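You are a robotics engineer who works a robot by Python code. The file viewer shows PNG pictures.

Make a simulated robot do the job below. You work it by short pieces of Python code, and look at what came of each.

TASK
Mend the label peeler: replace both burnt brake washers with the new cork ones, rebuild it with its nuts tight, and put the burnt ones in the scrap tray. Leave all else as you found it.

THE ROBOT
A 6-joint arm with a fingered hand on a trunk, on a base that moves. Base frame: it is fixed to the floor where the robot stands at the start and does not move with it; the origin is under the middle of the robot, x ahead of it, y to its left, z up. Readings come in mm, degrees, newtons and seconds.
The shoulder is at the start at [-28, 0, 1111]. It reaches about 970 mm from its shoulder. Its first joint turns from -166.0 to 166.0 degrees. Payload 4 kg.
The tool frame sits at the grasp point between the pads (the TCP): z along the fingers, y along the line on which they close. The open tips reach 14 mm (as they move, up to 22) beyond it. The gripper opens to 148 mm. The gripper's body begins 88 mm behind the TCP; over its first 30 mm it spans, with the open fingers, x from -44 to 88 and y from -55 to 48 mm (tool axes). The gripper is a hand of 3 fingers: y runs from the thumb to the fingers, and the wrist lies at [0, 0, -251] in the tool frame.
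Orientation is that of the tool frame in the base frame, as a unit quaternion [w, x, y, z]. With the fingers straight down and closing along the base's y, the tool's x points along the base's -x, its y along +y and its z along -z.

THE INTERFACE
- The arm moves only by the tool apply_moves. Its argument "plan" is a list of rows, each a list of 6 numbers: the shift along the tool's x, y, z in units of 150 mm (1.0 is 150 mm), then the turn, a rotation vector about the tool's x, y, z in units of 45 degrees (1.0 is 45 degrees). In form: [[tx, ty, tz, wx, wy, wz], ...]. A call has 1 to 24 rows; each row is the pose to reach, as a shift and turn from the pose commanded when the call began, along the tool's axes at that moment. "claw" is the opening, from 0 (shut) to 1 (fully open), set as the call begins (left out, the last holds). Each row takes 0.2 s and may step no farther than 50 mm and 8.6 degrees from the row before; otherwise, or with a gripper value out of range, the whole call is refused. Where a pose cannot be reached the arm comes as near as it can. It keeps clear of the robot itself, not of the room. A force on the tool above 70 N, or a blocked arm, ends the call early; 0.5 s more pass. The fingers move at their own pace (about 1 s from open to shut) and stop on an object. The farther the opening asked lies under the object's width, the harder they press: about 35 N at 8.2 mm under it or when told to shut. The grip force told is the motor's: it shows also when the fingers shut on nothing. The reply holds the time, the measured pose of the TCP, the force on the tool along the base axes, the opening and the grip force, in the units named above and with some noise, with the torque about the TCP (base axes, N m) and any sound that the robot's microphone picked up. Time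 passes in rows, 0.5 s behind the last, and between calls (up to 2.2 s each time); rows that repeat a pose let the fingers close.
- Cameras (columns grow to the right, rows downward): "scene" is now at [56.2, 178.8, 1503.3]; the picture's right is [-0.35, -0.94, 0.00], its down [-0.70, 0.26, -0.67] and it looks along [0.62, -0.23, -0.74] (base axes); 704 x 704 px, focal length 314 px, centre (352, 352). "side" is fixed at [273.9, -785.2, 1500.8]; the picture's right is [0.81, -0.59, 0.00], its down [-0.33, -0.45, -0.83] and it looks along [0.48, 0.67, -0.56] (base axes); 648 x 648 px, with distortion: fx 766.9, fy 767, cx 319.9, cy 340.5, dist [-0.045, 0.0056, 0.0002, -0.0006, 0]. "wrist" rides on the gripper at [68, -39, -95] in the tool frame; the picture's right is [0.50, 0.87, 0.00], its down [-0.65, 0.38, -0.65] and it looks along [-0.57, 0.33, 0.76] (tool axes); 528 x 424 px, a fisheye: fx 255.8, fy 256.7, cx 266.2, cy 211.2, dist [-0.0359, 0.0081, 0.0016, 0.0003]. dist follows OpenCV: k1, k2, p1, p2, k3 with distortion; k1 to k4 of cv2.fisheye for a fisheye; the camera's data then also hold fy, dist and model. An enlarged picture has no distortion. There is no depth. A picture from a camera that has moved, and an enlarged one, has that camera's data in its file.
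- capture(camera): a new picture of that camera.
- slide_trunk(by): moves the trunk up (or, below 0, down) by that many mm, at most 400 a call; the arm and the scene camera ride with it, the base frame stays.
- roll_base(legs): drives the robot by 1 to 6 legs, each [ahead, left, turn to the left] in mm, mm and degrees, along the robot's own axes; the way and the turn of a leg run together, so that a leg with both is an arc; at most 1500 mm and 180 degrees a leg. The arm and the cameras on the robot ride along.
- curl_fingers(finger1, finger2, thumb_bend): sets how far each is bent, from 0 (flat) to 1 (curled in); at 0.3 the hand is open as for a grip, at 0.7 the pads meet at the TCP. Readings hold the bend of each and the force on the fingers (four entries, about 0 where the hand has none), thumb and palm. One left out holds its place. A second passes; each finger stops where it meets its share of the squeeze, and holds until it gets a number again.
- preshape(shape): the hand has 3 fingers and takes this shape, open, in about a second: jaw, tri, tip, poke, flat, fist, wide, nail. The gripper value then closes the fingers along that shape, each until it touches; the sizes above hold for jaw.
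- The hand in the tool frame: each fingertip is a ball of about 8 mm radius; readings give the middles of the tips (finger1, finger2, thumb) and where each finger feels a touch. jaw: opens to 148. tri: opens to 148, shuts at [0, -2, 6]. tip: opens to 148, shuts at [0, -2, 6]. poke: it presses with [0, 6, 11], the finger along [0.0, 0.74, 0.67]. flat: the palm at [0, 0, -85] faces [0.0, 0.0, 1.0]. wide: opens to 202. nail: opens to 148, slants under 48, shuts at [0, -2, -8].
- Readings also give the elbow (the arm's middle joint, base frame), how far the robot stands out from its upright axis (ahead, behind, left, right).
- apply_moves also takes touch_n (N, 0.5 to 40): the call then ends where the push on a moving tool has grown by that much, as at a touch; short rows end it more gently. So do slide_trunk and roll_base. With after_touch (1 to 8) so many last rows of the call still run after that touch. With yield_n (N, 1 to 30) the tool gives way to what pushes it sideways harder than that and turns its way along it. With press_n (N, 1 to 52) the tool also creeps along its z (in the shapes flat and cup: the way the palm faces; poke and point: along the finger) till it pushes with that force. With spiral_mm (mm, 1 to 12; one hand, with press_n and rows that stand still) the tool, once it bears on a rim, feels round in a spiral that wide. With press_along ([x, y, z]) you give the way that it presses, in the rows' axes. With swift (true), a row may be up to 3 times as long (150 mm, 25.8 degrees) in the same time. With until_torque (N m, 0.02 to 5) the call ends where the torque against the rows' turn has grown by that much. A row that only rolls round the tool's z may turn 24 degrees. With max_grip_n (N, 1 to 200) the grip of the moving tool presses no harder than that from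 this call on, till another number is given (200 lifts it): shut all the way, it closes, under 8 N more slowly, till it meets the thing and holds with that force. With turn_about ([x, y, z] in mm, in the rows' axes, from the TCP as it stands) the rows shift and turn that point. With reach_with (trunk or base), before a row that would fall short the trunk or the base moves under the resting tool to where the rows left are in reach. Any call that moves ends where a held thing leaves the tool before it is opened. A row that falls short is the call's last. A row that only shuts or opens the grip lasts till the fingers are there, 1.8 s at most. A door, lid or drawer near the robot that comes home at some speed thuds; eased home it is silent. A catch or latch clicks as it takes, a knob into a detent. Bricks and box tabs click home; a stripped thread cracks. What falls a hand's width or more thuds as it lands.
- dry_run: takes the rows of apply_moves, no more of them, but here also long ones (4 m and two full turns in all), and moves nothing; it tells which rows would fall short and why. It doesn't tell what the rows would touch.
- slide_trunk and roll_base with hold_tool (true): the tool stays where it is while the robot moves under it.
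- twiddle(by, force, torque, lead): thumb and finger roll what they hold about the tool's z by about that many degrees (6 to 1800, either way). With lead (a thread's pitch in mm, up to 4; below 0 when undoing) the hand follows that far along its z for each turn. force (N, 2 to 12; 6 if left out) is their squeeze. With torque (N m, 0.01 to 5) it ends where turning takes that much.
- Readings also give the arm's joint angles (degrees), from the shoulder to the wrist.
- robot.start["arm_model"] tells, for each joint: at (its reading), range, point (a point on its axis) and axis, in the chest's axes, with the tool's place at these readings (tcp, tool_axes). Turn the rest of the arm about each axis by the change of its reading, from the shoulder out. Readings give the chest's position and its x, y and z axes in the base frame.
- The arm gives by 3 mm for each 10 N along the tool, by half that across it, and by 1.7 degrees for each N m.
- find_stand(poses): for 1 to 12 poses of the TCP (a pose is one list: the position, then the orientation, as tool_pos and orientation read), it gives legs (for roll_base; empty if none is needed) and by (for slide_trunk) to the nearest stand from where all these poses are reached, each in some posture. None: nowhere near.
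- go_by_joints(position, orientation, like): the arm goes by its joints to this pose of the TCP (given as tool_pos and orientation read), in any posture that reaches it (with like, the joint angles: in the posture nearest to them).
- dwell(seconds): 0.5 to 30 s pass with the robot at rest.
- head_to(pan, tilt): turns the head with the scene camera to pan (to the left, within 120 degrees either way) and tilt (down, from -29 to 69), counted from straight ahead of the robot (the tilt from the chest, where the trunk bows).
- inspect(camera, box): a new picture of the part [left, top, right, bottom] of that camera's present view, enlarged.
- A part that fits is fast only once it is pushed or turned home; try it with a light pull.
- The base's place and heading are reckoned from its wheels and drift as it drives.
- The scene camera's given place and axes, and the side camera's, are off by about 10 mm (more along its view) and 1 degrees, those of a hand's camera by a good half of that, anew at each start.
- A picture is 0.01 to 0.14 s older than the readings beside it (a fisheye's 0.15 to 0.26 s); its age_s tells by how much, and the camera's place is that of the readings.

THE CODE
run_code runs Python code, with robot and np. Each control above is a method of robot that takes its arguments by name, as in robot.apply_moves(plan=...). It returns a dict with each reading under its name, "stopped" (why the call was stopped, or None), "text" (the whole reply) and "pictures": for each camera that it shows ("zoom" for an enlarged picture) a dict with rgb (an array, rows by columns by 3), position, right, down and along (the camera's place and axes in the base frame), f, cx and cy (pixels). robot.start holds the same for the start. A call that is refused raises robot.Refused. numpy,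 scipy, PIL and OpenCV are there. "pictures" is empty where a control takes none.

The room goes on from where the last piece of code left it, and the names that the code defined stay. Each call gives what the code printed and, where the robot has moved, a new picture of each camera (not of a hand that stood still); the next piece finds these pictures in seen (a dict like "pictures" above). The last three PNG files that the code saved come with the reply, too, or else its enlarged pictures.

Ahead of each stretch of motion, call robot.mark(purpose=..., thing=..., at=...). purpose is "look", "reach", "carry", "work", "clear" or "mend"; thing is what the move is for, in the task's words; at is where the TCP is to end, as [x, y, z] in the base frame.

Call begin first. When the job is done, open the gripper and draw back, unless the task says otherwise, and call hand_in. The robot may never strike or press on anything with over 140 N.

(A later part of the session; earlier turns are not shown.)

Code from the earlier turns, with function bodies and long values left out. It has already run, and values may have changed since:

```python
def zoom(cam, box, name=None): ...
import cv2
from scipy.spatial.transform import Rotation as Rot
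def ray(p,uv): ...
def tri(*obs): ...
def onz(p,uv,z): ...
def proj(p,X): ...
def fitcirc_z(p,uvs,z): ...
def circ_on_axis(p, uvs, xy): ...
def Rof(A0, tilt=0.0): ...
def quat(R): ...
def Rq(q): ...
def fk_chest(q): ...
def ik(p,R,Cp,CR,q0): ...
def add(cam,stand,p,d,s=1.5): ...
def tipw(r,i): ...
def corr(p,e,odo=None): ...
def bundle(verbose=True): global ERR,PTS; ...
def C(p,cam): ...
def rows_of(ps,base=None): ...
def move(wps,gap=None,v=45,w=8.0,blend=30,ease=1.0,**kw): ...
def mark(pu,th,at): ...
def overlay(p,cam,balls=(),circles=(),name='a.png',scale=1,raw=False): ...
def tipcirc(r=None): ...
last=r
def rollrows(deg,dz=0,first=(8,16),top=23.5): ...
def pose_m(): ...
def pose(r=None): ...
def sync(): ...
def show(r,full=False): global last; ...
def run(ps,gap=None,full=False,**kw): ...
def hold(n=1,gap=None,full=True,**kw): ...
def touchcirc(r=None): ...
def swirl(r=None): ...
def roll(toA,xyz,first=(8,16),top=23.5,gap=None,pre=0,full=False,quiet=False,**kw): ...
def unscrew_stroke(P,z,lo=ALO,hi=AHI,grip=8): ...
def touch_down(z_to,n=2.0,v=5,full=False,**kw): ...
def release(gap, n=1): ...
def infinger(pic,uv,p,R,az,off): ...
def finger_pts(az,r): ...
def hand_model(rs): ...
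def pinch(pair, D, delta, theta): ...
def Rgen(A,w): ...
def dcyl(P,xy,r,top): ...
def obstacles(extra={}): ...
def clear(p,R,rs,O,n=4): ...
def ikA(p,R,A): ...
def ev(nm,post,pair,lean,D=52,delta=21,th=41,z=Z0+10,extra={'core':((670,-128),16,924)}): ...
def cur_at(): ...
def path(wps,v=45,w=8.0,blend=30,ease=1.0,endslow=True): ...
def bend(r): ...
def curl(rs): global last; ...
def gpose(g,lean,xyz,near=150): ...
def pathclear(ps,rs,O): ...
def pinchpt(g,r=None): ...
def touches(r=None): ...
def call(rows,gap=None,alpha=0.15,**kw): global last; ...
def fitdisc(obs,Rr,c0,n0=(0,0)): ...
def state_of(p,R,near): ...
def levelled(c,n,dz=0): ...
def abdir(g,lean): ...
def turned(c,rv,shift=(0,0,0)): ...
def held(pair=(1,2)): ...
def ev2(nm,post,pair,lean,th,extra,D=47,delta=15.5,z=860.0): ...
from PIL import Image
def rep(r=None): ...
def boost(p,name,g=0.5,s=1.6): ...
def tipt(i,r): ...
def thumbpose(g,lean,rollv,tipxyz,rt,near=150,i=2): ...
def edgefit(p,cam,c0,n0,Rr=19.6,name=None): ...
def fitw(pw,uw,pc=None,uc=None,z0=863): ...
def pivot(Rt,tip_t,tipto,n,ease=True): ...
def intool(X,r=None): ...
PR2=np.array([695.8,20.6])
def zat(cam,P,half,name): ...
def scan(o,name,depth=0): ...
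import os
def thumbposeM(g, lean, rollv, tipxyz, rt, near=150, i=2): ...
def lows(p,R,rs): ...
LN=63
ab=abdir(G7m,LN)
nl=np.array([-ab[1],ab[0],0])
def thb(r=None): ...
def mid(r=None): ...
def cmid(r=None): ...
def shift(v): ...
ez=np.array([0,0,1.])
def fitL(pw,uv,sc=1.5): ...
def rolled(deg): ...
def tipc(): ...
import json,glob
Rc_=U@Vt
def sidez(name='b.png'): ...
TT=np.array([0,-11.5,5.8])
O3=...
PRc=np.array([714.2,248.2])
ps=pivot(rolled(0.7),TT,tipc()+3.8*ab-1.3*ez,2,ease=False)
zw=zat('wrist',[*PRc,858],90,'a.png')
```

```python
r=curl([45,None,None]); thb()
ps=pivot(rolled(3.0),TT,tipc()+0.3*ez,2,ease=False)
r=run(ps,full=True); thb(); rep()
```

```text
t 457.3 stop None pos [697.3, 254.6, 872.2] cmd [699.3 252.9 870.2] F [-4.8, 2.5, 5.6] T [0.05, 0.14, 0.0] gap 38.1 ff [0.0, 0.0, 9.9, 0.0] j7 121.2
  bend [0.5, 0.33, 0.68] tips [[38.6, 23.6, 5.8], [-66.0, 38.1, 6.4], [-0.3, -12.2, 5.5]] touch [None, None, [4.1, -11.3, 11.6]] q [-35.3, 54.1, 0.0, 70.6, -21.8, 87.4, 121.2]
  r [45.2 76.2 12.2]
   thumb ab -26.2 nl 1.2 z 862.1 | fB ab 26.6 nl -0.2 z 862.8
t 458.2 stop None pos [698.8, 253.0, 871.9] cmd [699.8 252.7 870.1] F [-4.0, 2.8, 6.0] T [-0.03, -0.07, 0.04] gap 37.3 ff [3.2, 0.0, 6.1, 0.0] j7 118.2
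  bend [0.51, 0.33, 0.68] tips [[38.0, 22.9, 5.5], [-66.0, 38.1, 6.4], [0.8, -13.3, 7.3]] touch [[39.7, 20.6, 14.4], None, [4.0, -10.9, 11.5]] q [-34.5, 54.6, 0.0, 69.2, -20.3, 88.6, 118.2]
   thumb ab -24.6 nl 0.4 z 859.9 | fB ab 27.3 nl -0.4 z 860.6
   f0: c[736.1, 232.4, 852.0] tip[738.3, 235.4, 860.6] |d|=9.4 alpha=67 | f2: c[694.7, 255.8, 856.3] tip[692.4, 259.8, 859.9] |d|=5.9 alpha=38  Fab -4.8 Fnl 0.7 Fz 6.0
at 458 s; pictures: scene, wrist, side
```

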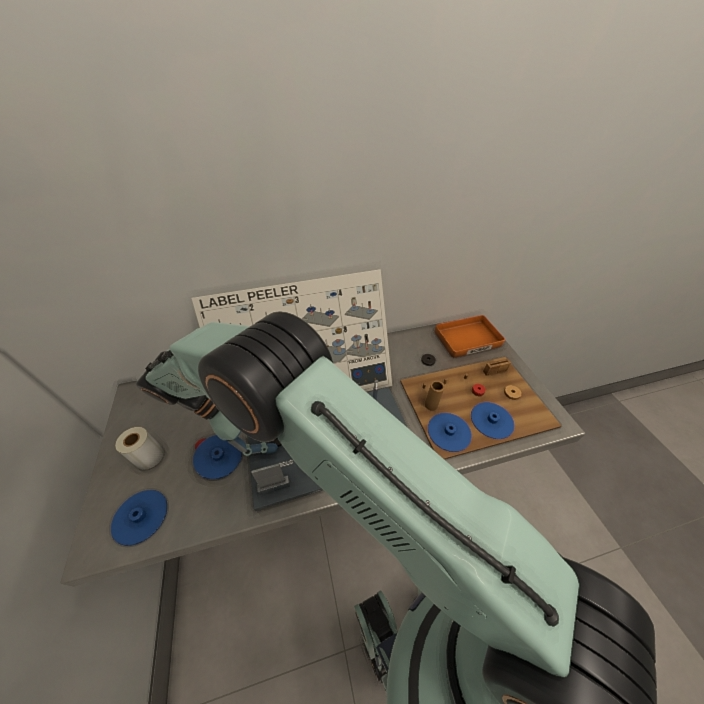

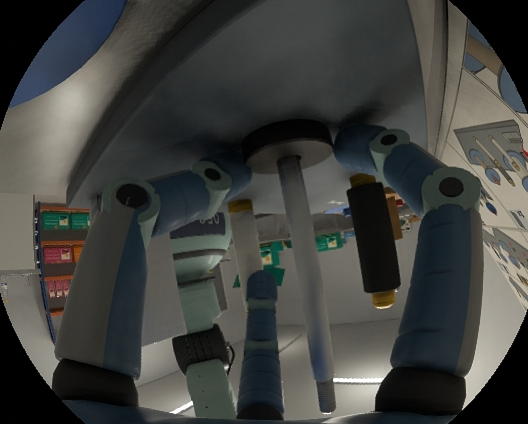

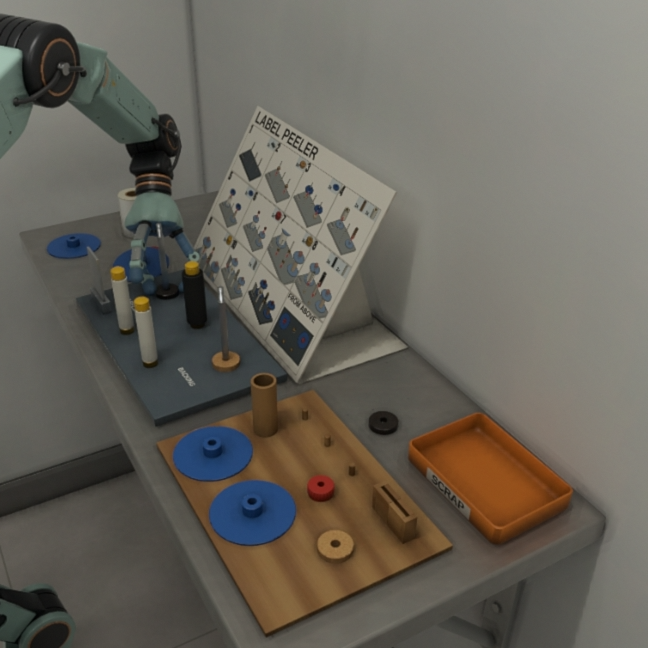

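```python
def run_on(ps,**kw):
    # go on with the remaining rows if the call ends on the "held thing left" notice
    import re
    while ps:
        r=call(rows_of(ps),**kw); show(r)
        if r['stopped'] and 'held thing left' in r['stopped']:
            k=int(re.search(r'row (\d+)',r['stopped']).group(1)); ps=ps[max(k-1,1):] if k<len(ps) else []
        else: break
    return r
r=curl([38.8,None,None]); thb(); rep()
if tipw(r,0)[2]<861.9 and r['finger forces'][0]>0.8:
    ps=[shift(8*ez-0.3*ab),shift(20*ez-0.3*ab),shift(22*ez+2*ab),shift(20.5*ez+4*ab)]+[shift((20.5-0.8*k)*ez+4*ab) for k in range(1,10)]
    r=run_on(ps); thb(); rep()
zs1=sidez()
zw=zat('wrist',[*PRc,868],90,'a.png')
overlay(zw,'wrist',balls=[(tipw(last,2),8),(tipw(last,0),8)],circles=[([*PRc,858.7],20)],name='a.png',scale=1.5)
```

```text
t 459.1 stop None pos [698.6, 252.7, 873.3] cmd [699.8 252.7 870.1] F [-2.0, 1.3, 7.2] T [0.02, 0.0, -0.05] gap 35.2 ff [5.0, 0.0, 10.8, 0.0] j7 118.2
  bend [0.52, 0.33, 0.69] tips [[36.1, 20.8, 5.8], [-66.0, 38.1, 6.4], [0.5, -14.1, 8.0]] touch [[35.1, 15.2, 9.0], None, [4.3, -12.1, 12.7]] q [-34.4, 54.6, 0.0, 69.1, -20.3, 88.7, 118.2]
  r [41.7 76.2 14.1]
   thumb ab -25.5 nl -0.0 z 860.5 | fB ab 24.4 nl -0.9 z 861.7
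   f0: c[731.7, 239.0, 857.2] tip[735.6, 236.3, 861.7] |d|=6.5 alpha=43 | f2: c[694.0, 255.9, 856.1] tip[691.5, 259.7, 860.5] |d|=6.3 alpha=44  Fab -2.4 Fnl 0.3 Fz 7.2
t 460.2 stop stopped in row 4: the held thing left the tool; the commanded pose is now the measured one pos [699.3, 254.5, 888.3] cmd [699.3 254.5 888.3] F [0.2, 0.3, -0.7] T [0.03, -0.03, 0.0] gap 32.6 ff [0.0, 0.0, 0.0, 0.0] j7 117.9
t 462.6 stop None pos [703.3, 249.9, 883.4] cmd [703.4 250.7 883.4] F [-0.7, 0.3, -0.9] T [0.03, 0.04, -0.01] gap 32.6 ff [0.0, 0.1, 0.0, 0.0] j7 117.8
   thumb ab -20.0 nl -0.4 z 870.6 | fB ab 28.0 nl -2.8 z 872.0
     Fab -0.8 Fnl -0.1 Fz -0.9
at 463 s; pictures: scene, wrist, side, b.png, a.png
```

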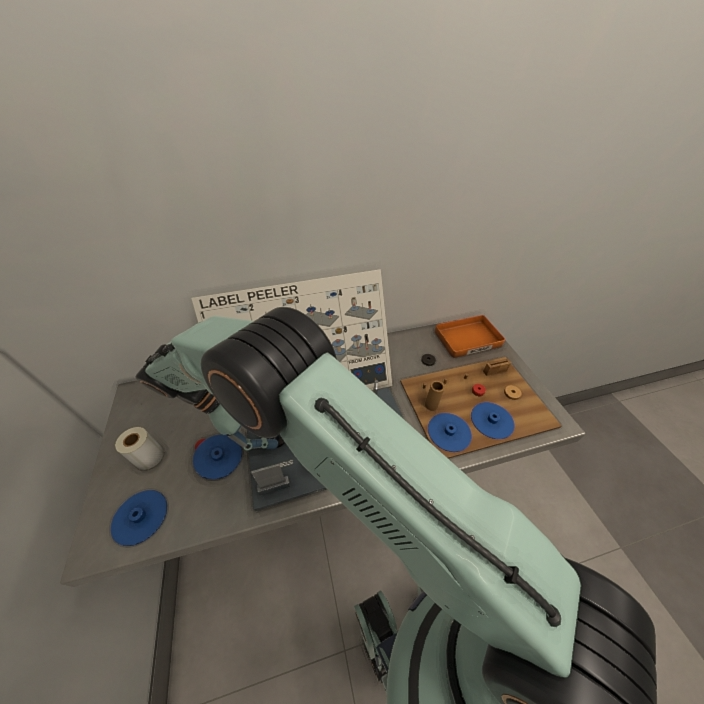

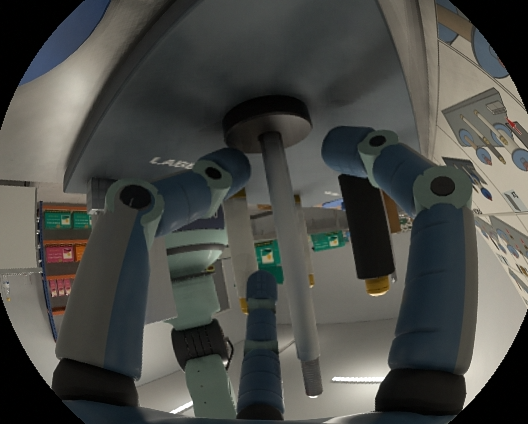

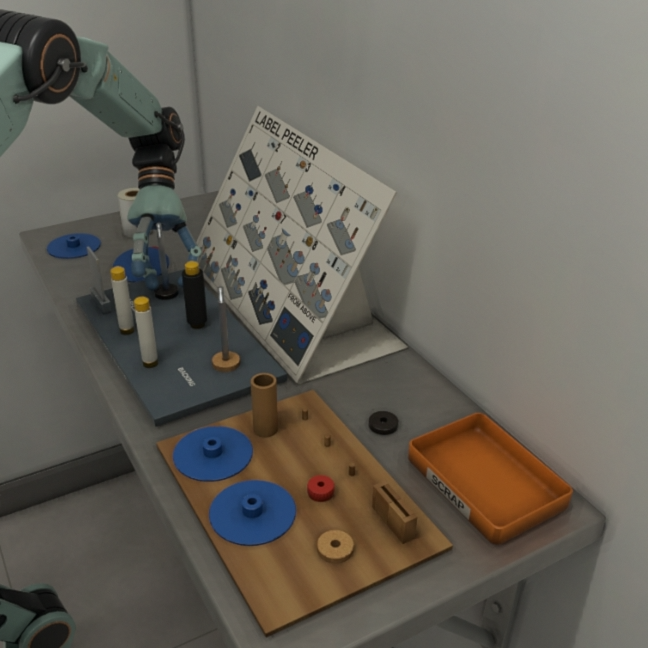

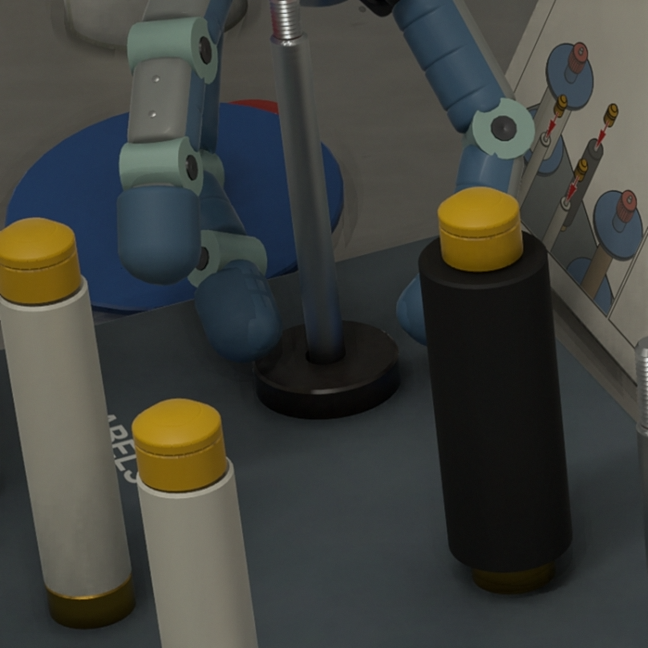

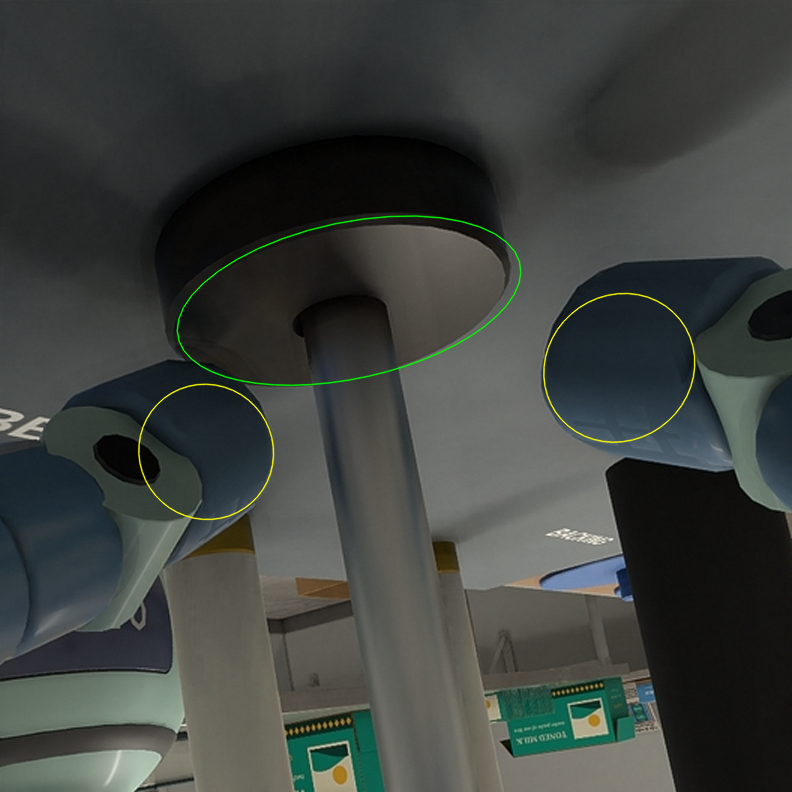

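```python
G9=pinch((2,0),52.7,41.5,41); print(G9)
r=curl([53,None,6]); thb()
rt=float(np.hypot(*r['fingertips'][2][:2])); 
p,A,w=thumbpose(G9,LN,0.5,np.r_[PRc-26.5*ab[:2],860],7.3,20); R9=Rgen(A,w)
for d in (26.5,21): 
    p_,_,_=thumbpose(G9,LN,0.5,np.r_[PRc-d*ab[:2],860],7.3,20); print(A,p_.round(1),clear(p_,R9,[52,76,7.3],O3,5),lows(p_,R9,[52,76,7.3]))
T=finger_pts(270,8)@R9.T+p; T2=finger_pts(30,49)@R9.T+p; print('thumb pip/dip',T[8,2],T[16,2],'partner',T2[8,2],T2[16,2],T2[-1,2])
```

```text
{'rA': np.float64(7.218598463276635), 'rB': np.float64(48.718598463276635), 'c': array([21.09577195,  8.57035038,  5.5       ]), 'w': array([-32.8245408 , -24.56724489]), 'low': np.float64(306.81270167580914), 'pair': (2, 0), 'third': 1}
t 463.7 stop None pos [703.3, 249.9, 883.6] cmd [703.4 250.7 883.4] F [0.0, 1.1, -0.3] T [0.0, -0.02, -0.01] gap 42.1 ff [0.0, 0.0, 0.0, 0.0] j7 117.8
  bend [0.45, 0.33, 0.71] tips [[46.7, 26.7, 5.4], [-66.0, 38.1, 6.4], [0.0, -5.6, 4.8]] touch None q [-34.0, 53.7, 0.0, 68.8, -20.3, 89.7, 117.8]
  r [53.8 76.2  5.6]
   thumb ab -14.5 nl -3.4 z 877.4 | fB ab 41.7 nl 0.5 z 870.0
9.9996450360877 [694.3 257.7 868.2] [(12.1, 'f2', 'Lpost'), (13.9, 'f0', 'Lpost'), (14.6, 'palm', 'Lpost'), (19.2, 'f2', 'lf'), (19.8, 'cam', 'lf')] {'palm': 897.0, 'cam': 874.0}
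9.9996450360877 [699.2 255.2 868.2] [(6.6, 'f2', 'Lpost'), (11.9, 'palm', 'Lpost'), (19.4, 'f0', 'Lpost'), (19.5, 'f2', 'lf'), (21.7, 'cam', 'lf')] {'palm': 897.0, 'cam': 874.0}
thumb pip/dip 875.0868026289647 861.8062146521765 partner 895.8742130623051 873.0484254136071 859.8599745845223
at 464 s; pictures: scene, wrist, side
```

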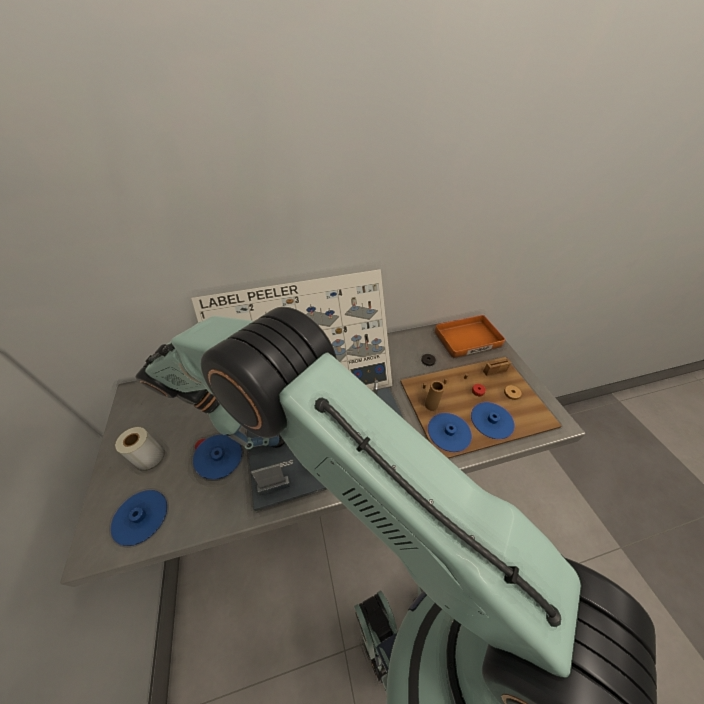

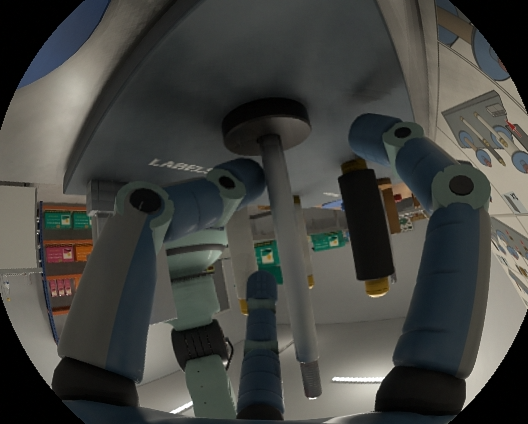

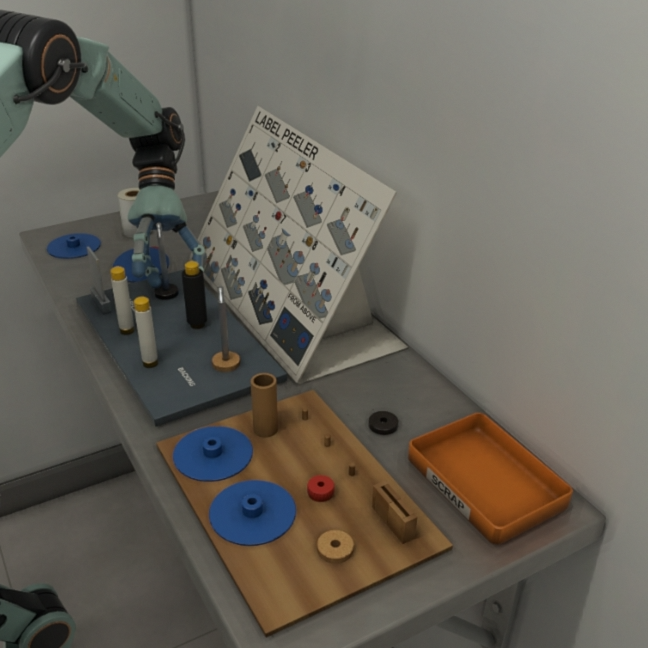

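```python
TT=np.array([0,-5.8,4.9]); TB=np.array([43.0,24.85,5.6])
v=R9@(TB-TT); v/=np.linalg.norm(v); want=ab+ez*0.6/52.7; want/=np.linalg.norm(want)
ax=np.cross(v,want); R9=Rot.from_rotvec(ax/np.linalg.norm(ax)*np.arcsin(np.linalg.norm(ax))).as_matrix()@R9
print('tilt',np.degrees(np.arccos(-R9[2,2])))
mark('mend','left burnt washer',np.r_[PRc-27*ab[:2],859]-R9@TT)
ps=pivot(R9,TT,np.r_[PRc-27.2*ab[:2],868.5],3)
print([clear(*q,[53.8,76,6],O3,2) for q in ps])
r=run(ps); thb()
d=tipw(r,2)-np.r_[PRc,0]; corr_=(-27.0-d@ab)*ab*0.7-(d@nl)*nl*0.7
ps=[shift(corr_-ez*2.5*k) for k in range(1,6)]
r=run(ps,touch_n=3,full=True); thb(); rep()
zw=zat('wrist',[*PRc,858],90,'a.png')
overlay(zw,'wrist',balls=[(tipw(last,2),8),(tipw(last,0),8)],circles=[([*PRc,858.7],20),([*PRc,880],5)],name='a.png',scale=1.5)
```

```text
tilt 41.026962839303344
[[(4.4, 'f2', 'Lpost'), (8.5, 'palm', 'Lpost')], [(9.3, 'f2', 'Lpost'), (13.7, 'palm', 'Lpost')], [(12.9, 'f2', 'Lpost'), (14.1, 'f0', 'Lpost')]]
t 464.8 stop None pos [693.1, 257.8, 875.9] cmd [692.8 258.6 875.4] F [-0.1, -0.4, -0.3] T [-0.03, 0.0, 0.0] gap 42.8 ff [0.1, 0.1, 0.0, 0.1] j7 128.3
   thumb ab -26.3 nl -0.7 z 869.2 | fB ab 30.5 nl 0.8 z 869.8
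t 466.4 stop stopped in row 5: the force on the tool changed by as much as was asked; the commanded pose now lies on the row's line, as far along as the tool got pos [691.9, 259.1, 868.8] cmd [692.5 259.3 868.7] F [-0.3, 0.1, 2.2] T [-0.06, -0.11, -0.05] gap 42.8 ff [1.8, 0.0, 0.5, 0.0] j7 128.7
  bend [0.45, 0.33, 0.71] tips [[46.9, 26.5, 4.7], [-66.0, 38.1, 6.4], [0.0, -5.6, 4.8]] touch [[50.5, 23.9, 14.8], None, [5.3, -8.0, 14.4]] q [-36.4, 53.6, 0.0, 72.4, -22.6, 85.8, 128.7]
   thumb ab -27.9 nl -0.1 z 862.1 | fB ab 28.9 nl 1.3 z 862.9
   f0: c[740.5, 232.4, 852.6] tip[740.5, 236.2, 862.9] |d|=11.0 alpha=70 | f2: c[691.0, 257.1, 851.6] tip[689.3, 260.8, 862.1] |d|=11.3 alpha=69  Fab -0.3 Fnl -0.0 Fz 2.2
at 466 s; pictures: scene, wrist, side, a.png
```

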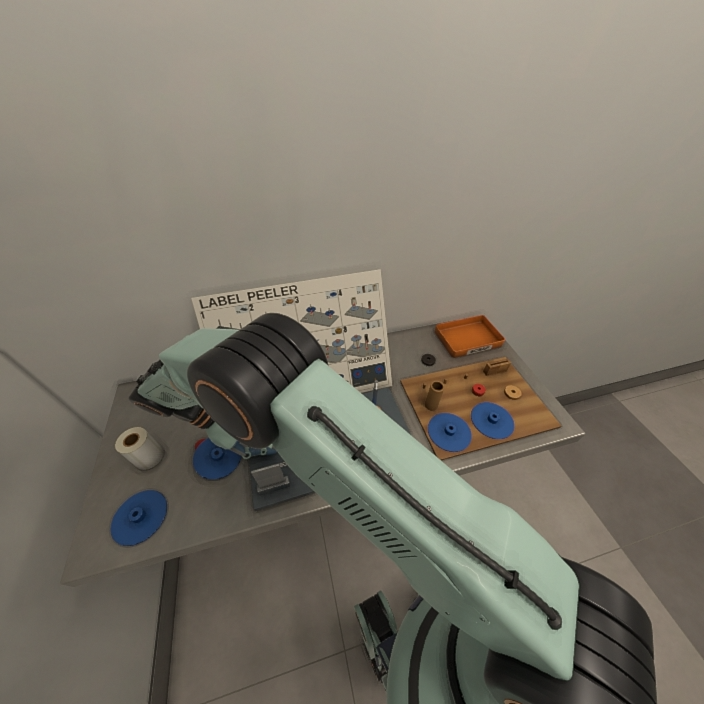

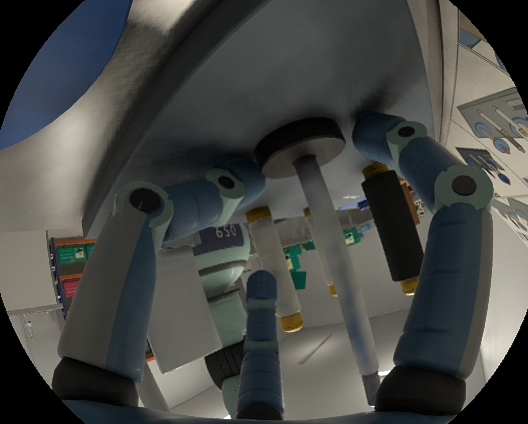

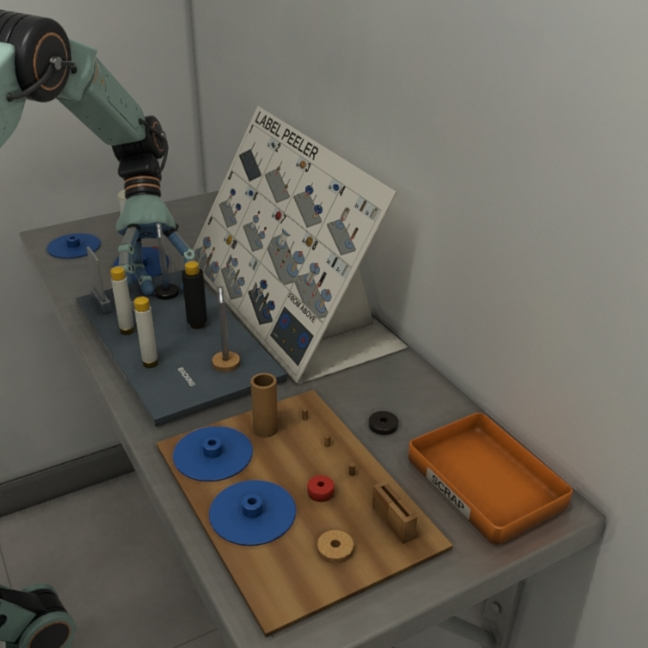

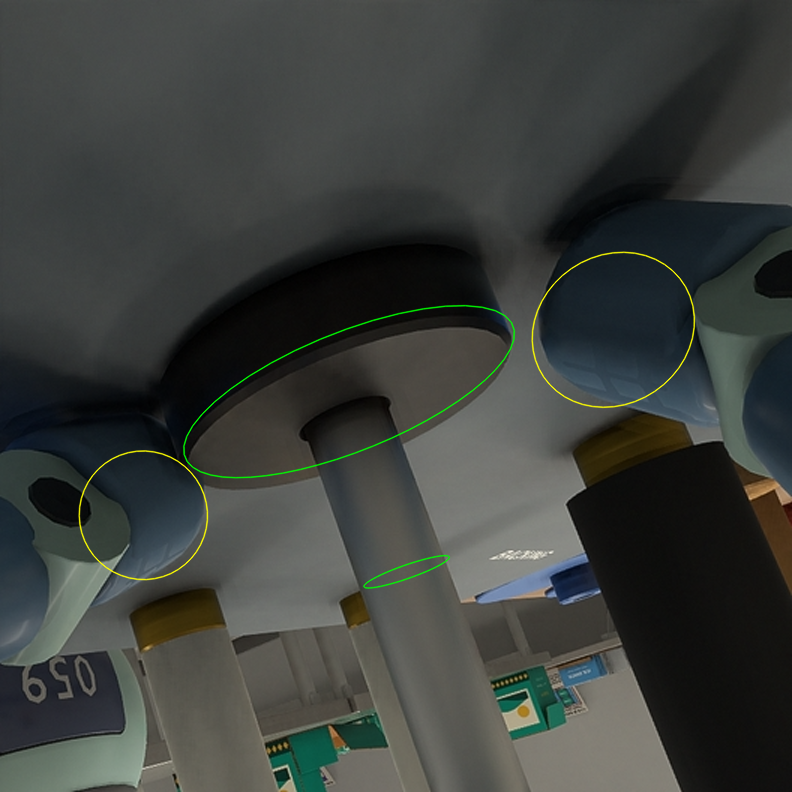

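```python
mark('work','left burnt washer',pose()[0]+5*ab+[0,0,12])
r=run([shift(1.3*ab-0.3*ez-0.4*nl)]); thb()
r=curl([47.7,None,None]); thb(); rep(); mid()
zw=zat('wrist',[*PRc,858],90,'a.png')
overlay(zw,'wrist',balls=[(tipw(last,2),8),(tipw(last,0),8)],circles=[([*PRc,858.7],20),([*PRc,880],5)],name='a.png',scale=1.5)
```

```text
t 467.0 stop None pos [693.1, 258.4, 867.2] cmd [693.5 258.4 868.4] F [-0.6, 0.4, 4.0] T [-0.06, -0.07, 0.03] gap 42.1 ff [1.7, 0.0, 1.5, 0.0] j7 128.6
   thumb ab -27.5 nl 1.1 z 859.9 | fB ab 29.5 nl 0.7 z 860.6
t 468.3 stop None pos [693.1, 258.4, 867.0] cmd [693.5 258.4 868.4] F [0.1, 1.4, 3.4] T [0.01, -0.04, 0.01] gap 39.5 ff [0.7, 0.0, 2.3, 0.0] j7 128.4
  bend [0.47, 0.33, 0.7] tips [[43.9, 24.4, 6.1], [-66.0, 38.1, 6.4], [-0.4, -6.4, 4.9]] touch [[47.9, 21.9, 15.2], None, [5.2, -7.0, 13.7]] q [-36.3, 53.6, 0.0, 72.4, -22.5, 85.7, 128.4]
  r [50.2 76.2  6.4]
   thumb ab -27.3 nl 0.1 z 860.0 | fB ab 26.6 nl 0.2 z 859.7
   f0: c[738.7, 233.1, 850.0] tip[738.0, 236.3, 859.7] |d|=10.2 alpha=71 | f2: c[692.5, 256.1, 850.9] tip[689.9, 260.7, 860.0] |d|=10.5 alpha=60  Fab -0.5 Fnl 1.3 Fz 3.4
   mid ab -0.4 nl 0.1 z 859.8 |AB| 54.0 dz(fB-th) -0.2
at 468 s; pictures: scene, wrist, side, a.png
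```

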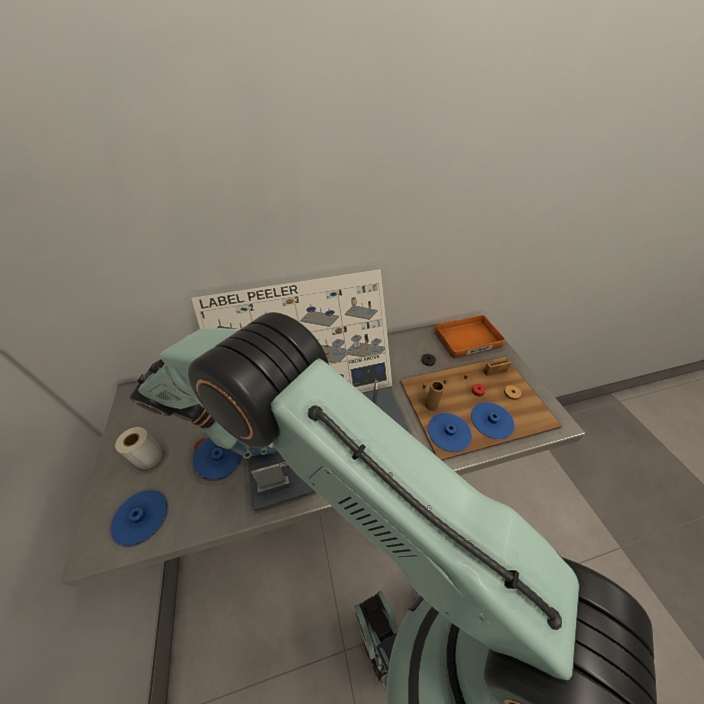

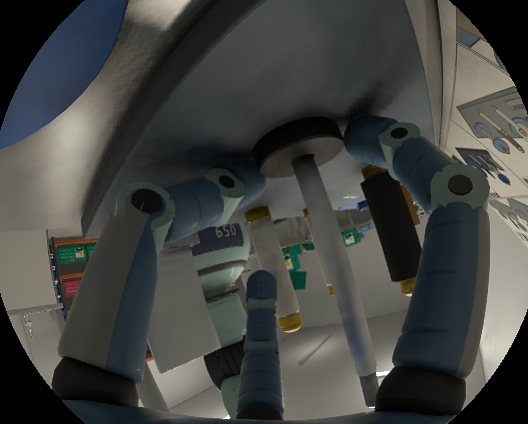

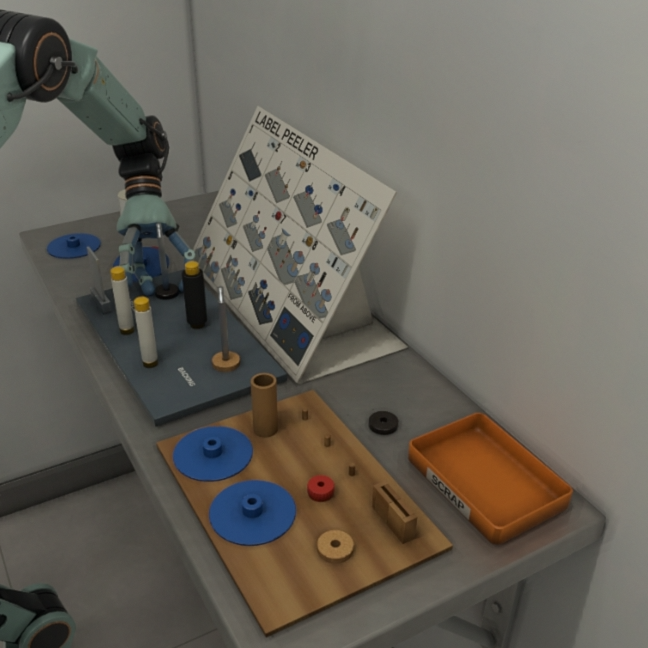

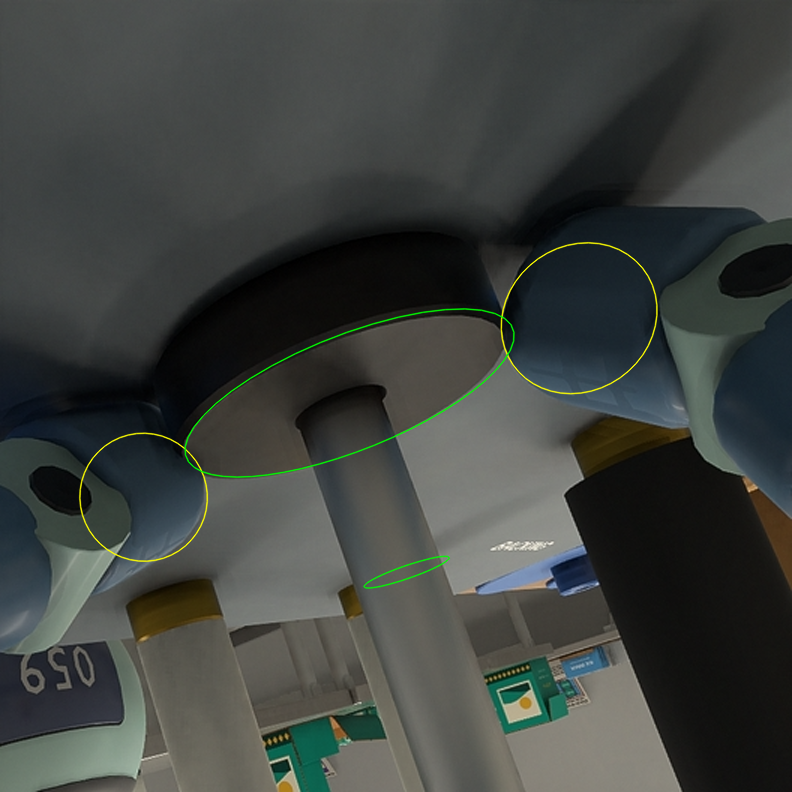

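```python
r=curl([46.0,None,None]); thb(); rep(); mid()
zw0=zat('wrist',[*PRc,858],90,'c.png')
overlay(zw0,'wrist',balls=[(tipw(last,2),8),(tipw(last,0),8)],circles=[([*PRc,858.7],20),([*PRc,880],5)],name='c.png',scale=1.5)
B=pose()
ps=[shift(6*ez+0.4*ab),shift(15*ez+0.4*ab),shift(20*ez+0.6*ab),shift(20*ez+3*ab),shift(19*ez+5.2*ab)]
rest=[shift((19-0.8*k)*ez+5.2*ab) for k in range(1,9)]
r=run_on(ps); thb(); rep()
zw1=zat('wrist',[*PRc,868],90,'b.png')
if r['finger forces'][4]>0.5:
    r=run_on(rest); thb(); rep()
zw=zat('wrist',[*PRc,868],90,'a.png')
overlay(zw,'wrist',balls=[(tipw(last,2),8),(tipw(last,0),8)],circles=[([*PRc,858.7],20)],name='a.png',scale=1.5)
```

```text
t 469.6 stop None pos [693.1, 258.1, 866.8] cmd [693.5 258.4 868.4] F [0.5, -0.4, 1.7] T [-0.01, -0.07, 0.01] gap 35.3 ff [2.4, 0.0, 1.7, 0.1] j7 128.5
  bend [0.49, 0.33, 0.7] tips [[41.5, 23.4, 5.5], [-66.0, 38.1, 6.4], [-0.4, -6.4, 4.9]] touch [[40.9, 19.1, 11.0], None, [5.1, -4.5, 9.4]] q [-36.3, 53.6, 0.0, 72.4, -22.5, 85.7, 128.5]
  r [47.6 76.2  6.4]
   thumb ab -27.2 nl -0.2 z 859.7 | fB ab 24.2 nl -0.2 z 860.5
   f0: c[732.6, 237.2, 854.2] tip[735.7, 237.0, 860.5] |d|=7.0 alpha=64 | f2: c[694.2, 256.3, 855.4] tip[689.9, 260.4, 859.7] |d|=7.3 alpha=36  Fab 0.6 Fnl -0.1 Fz 1.7
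   mid ab -1.5 nl -0.2 z 860.1 |AB| 51.4 dz(fB-th) 0.7
t 471.0 stop None pos [698.2, 254.5, 884.8] cmd [698.1 255.8 887. ] F [0.0, 0.3, 0.6] T [-0.02, -0.03, 0.01] gap 35.3 ff [0.1, 0.0, 0.1, 0.0] j7 127.4
   thumb ab -21.0 nl -1.1 z 877.8 | fB ab 29.6 nl -1.0 z 877.9
     Fab -0.1 Fnl 0.3 Fz 0.6
at 471 s; pictures: scene, wrist, side, c.png, b.png, a.png
```

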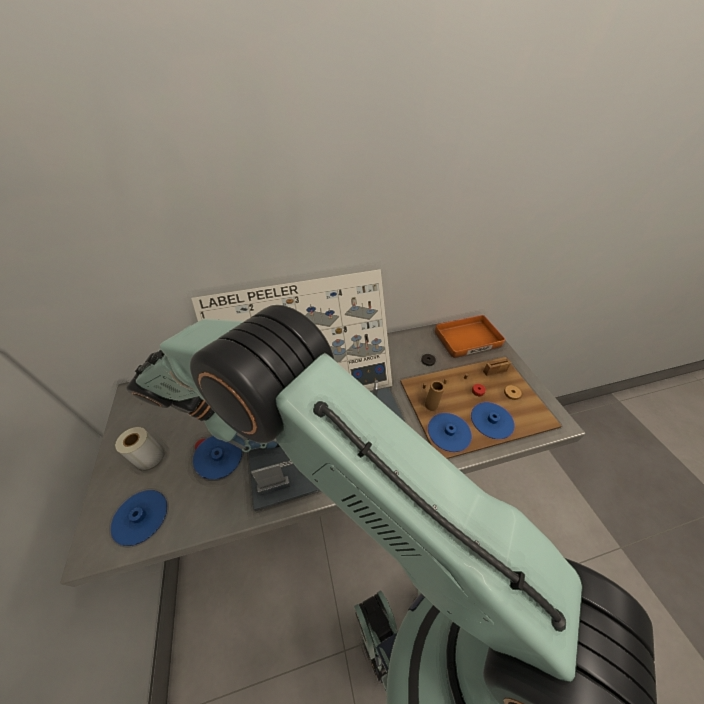

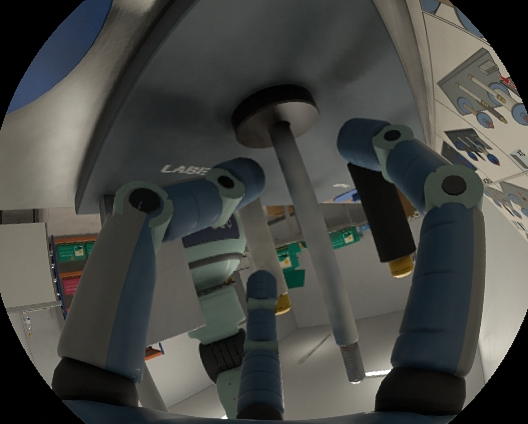

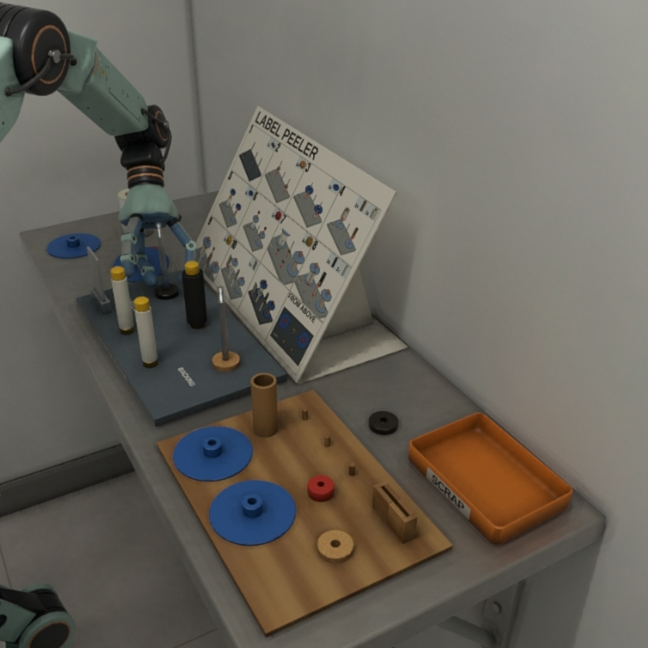

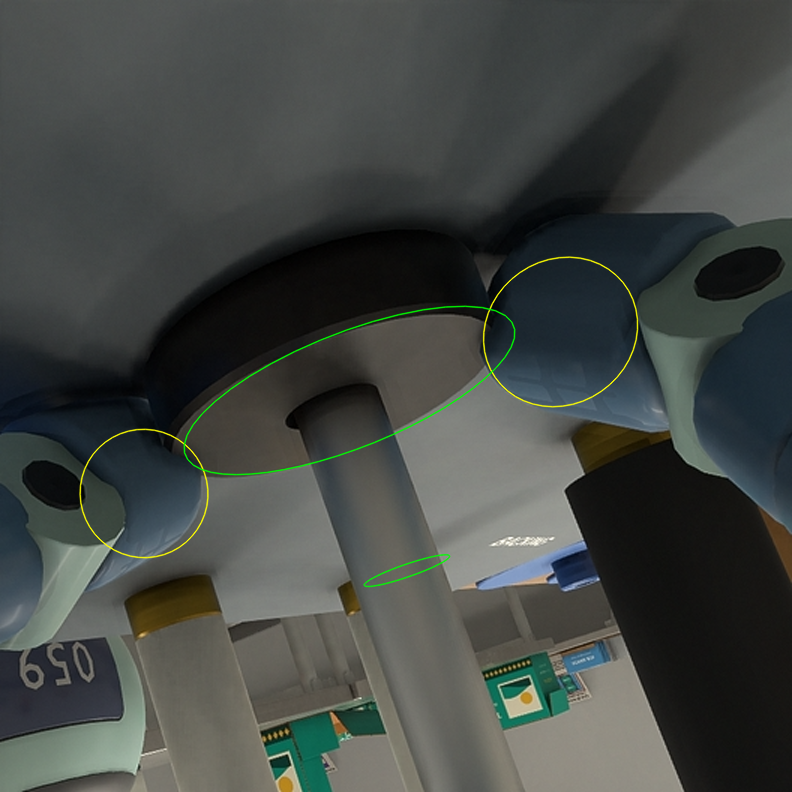

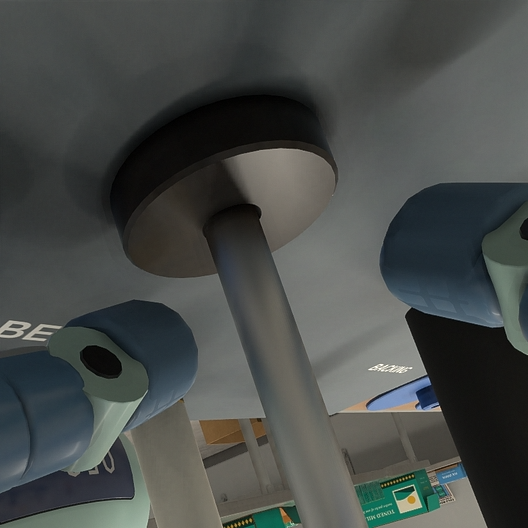

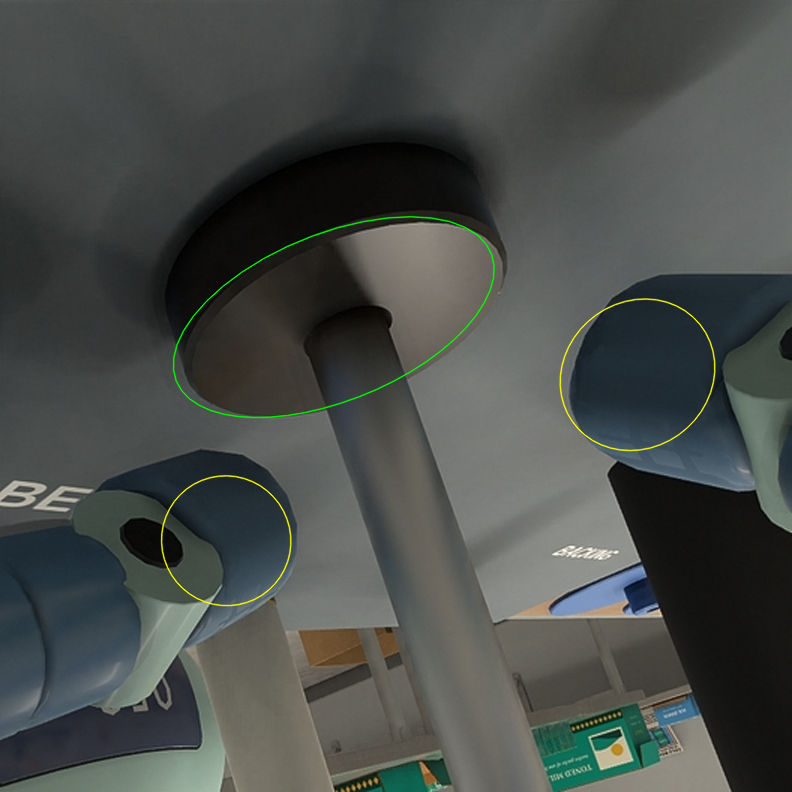

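```python
print(sorted([f for f in os.listdir('pics') if f.endswith('.png') and 230<=int(f.split('_')[0])<=296],key=lambda s:int(s.split('_')[0])))
tiles=[]
for n in (218,236,241,246,250,261,265,286,291):
    J=json.load(open(f'pics/{n}_wrist.json')); w=np.array(Image.open(f'pics/{n}_wrist.png').convert('RGB')).astype(float)
    Rw=np.array([J['right'],J['down'],J['along']]).T@Rc_; p=np.array(J['position'])-Rw@np.array([68,-39,-95.])
    dn=Rw.T@np.array([0,0,-1.]); post=Rw.T@(np.r_[PR2,858.8]-p)
    print(n,'tilt %.1f low az %.1f'%(np.degrees(np.arccos(dn[2])),np.degrees(np.arctan2(dn[1],dn[0]))%360),'washer top centre in tool',post.round(1))
    t_=cv2.resize(np.clip((w[120:290,150:330]/255)**0.6*300,0,255).astype(np.uint8),None,fx=2.3,fy=2.3,interpolation=cv2.INTER_CUBIC); t_=np.ascontiguousarray(t_)
    q=C(J,'wrist')
    for i in (1,2):
        for rr in range(10,50,5):
            u=(proj(q,p+Rw@tipt(i,rr))[0]+.5-[150,120])*2.3; cv2.circle(t_,tuple(np.round(u).astype(int)),2 if rr%10 else 3,(255,255,0) if rr%10 else (255,0,0),-1)
    cv2.putText(t_,f'{n} z{p[2]:.0f}',(2,14),0,0.5,(255,255,0),1); tiles.append(t_)
Image.fromarray(np.vstack([np.hstack(tiles[i:i+3]) for i in range(0,9,3)])).save('a.png')
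```

```text
['230_wrist.png', '230_side.png', '230_scene.png', '235_zoom.png', '236_side.png', '236_wrist.png', '236_scene.png', '238_zoom.png', '240_zoom.png', '241_scene.png', '241_wrist.png', '241_side.png', '243_zoom.png', '245_zoom.png', '246_scene.png', '246_wrist.png', '246_side.png', '248_zoom.png', '249_zoom.png', '250_scene.png', '250_side.png', '250_wrist.png', '252_zoom.png', '253_zoom.png', '254_scene.png', '254_side.png', '254_wrist.png', '258_zoom.png', '260_zoom.png', '261_wrist.png', '261_side.png', '261_scene.png', '263_zoom.png', '264_zoom.png', '265_wrist.png', '265_side.png', '265_scene.png', '268_zoom.png', '269_wrist.png', '269_scene.png', '269_side.png', '273_zoom.png', '275_zoom.png', '276_side.png', '276_scene.png', '276_wrist.png', '280_zoom.png', '281_wrist.png', '281_scene.png', '281_side.png', '285_zoom.png', '286_side.png', '286_wrist.png', '286_scene.png', '290_zoom.png', '291_scene.png', '291_wrist.png', '291_side.png', '293_zoom.png', '294_zoom.png', '295_side.png', '295_scene.png', '295_wrist.png']
218 tilt 41.2 low az 223.3 washer top centre in tool [-18.2  -0.7   6.9]
236 tilt 40.8 low az 222.3 washer top centre in tool [-17.6   0.7   7.8]
241 tilt 40.6 low az 222.6 washer top centre in tool [-17.6   1.3  10. ]
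246 tilt 40.7 low az 222.4 washer top centre in tool [-14.8  -1.2   7.6]
250 tilt 40.6 low az 222.5 washer top centre in tool [-22.6  -9.8  22.6]
261 tilt 41.2 low az 223.4 washer top centre in tool [-16.4  -0.6  13.5]
265 tilt 41.0 low az 223.4 washer top centre in tool [-32.1 -12.5  34.2]
286 tilt 41.1 low az 228.8 washer top centre in tool [-16.   -0.8  13. ]
291 tilt 41.1 low az 228.8 washer top centre in tool [-37.  -26.9  51. ]
at 471 s; pictures: a.png
```

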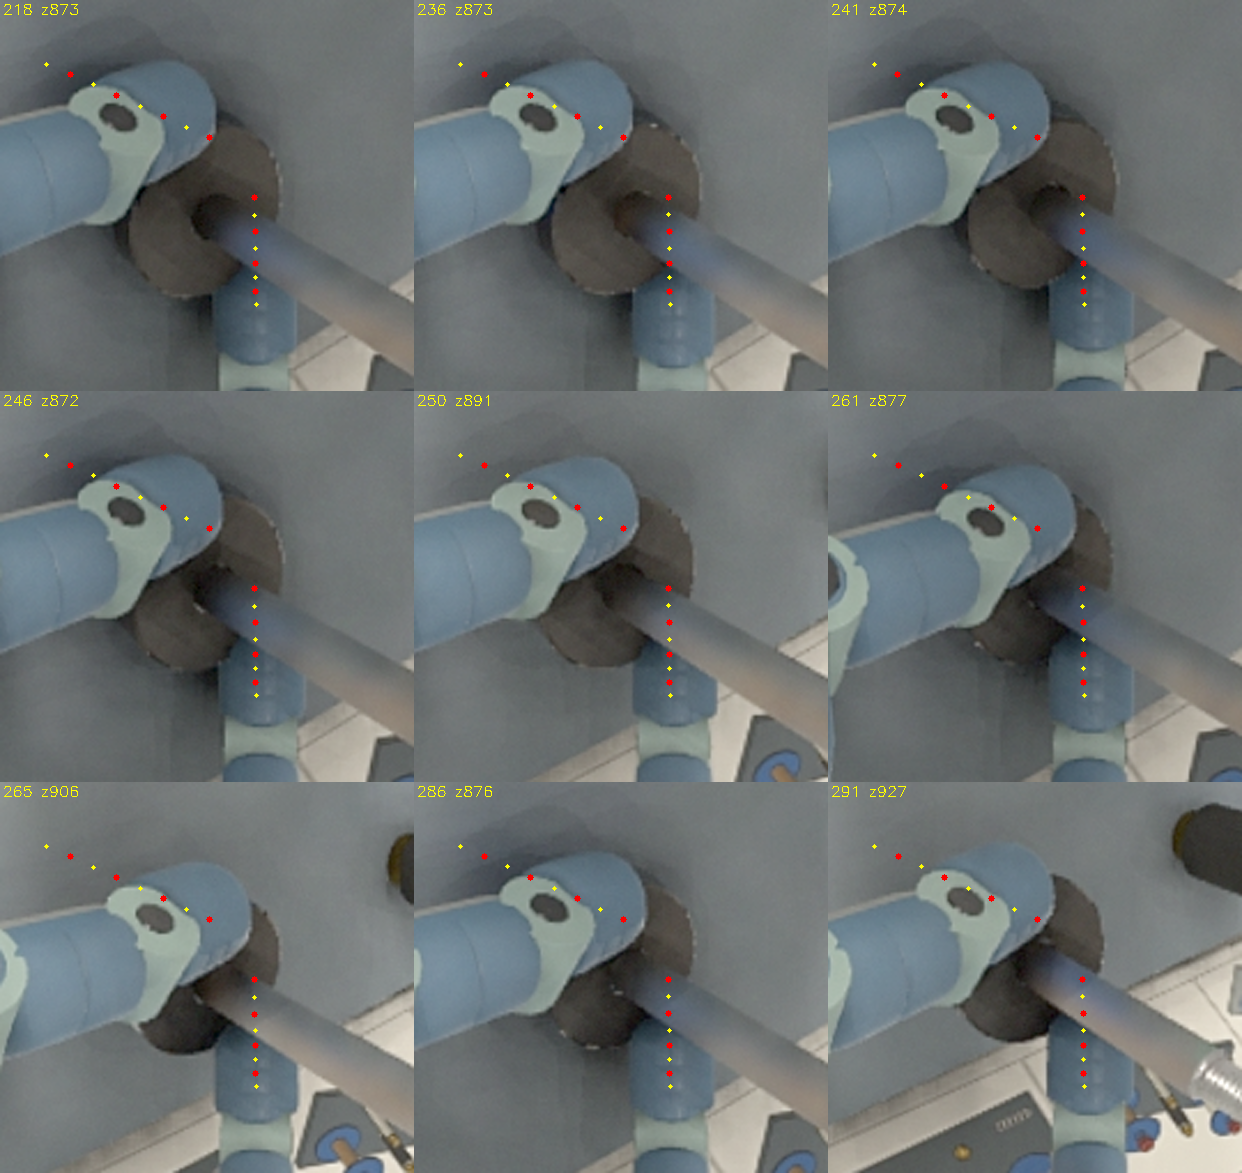

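```python
tiles=[]
for n in (243,245,248,249,252,253):
    J=json.load(open(f'pics/{n}_zoom.json')); w=np.array(Image.open(f'pics/{n}_zoom.png').convert('RGB')).astype(float)
    print(n,J['position'],w.shape)
    t_=np.ascontiguousarray(cv2.resize(np.clip((w/255)**0.6*300,0,255).astype(np.uint8),(480,int(480*w.shape[0]/w.shape[1]))))
    t_=np.pad(t_,((0,max(0,480-t_.shape[0])),(0,0),(0,0)))[:480].copy()
    cv2.putText(t_,f'{n}',(2,14),0,0.5,(255,255,0),1); tiles.append(t_)
Image.fromarray(np.vstack([np.hstack(tiles[i:i+3]) for i in range(0,6,3)])).save('a.png')
```

```text
243 [622.2, -38.0, 962.0] (528, 528, 3)
245 [623.3, -37.3, 959.8] (528, 528, 3)
248 [624.6, -38.0, 978.7] (528, 528, 3)
249 [273.9, -785.2, 1500.8] (648, 648, 3)
252 [626.9, -37.1, 1060.5] (528, 528, 3)
253 [344.3, 216.3, 1503.4] (704, 704, 3)
at 471 s; pictures: a.png
```

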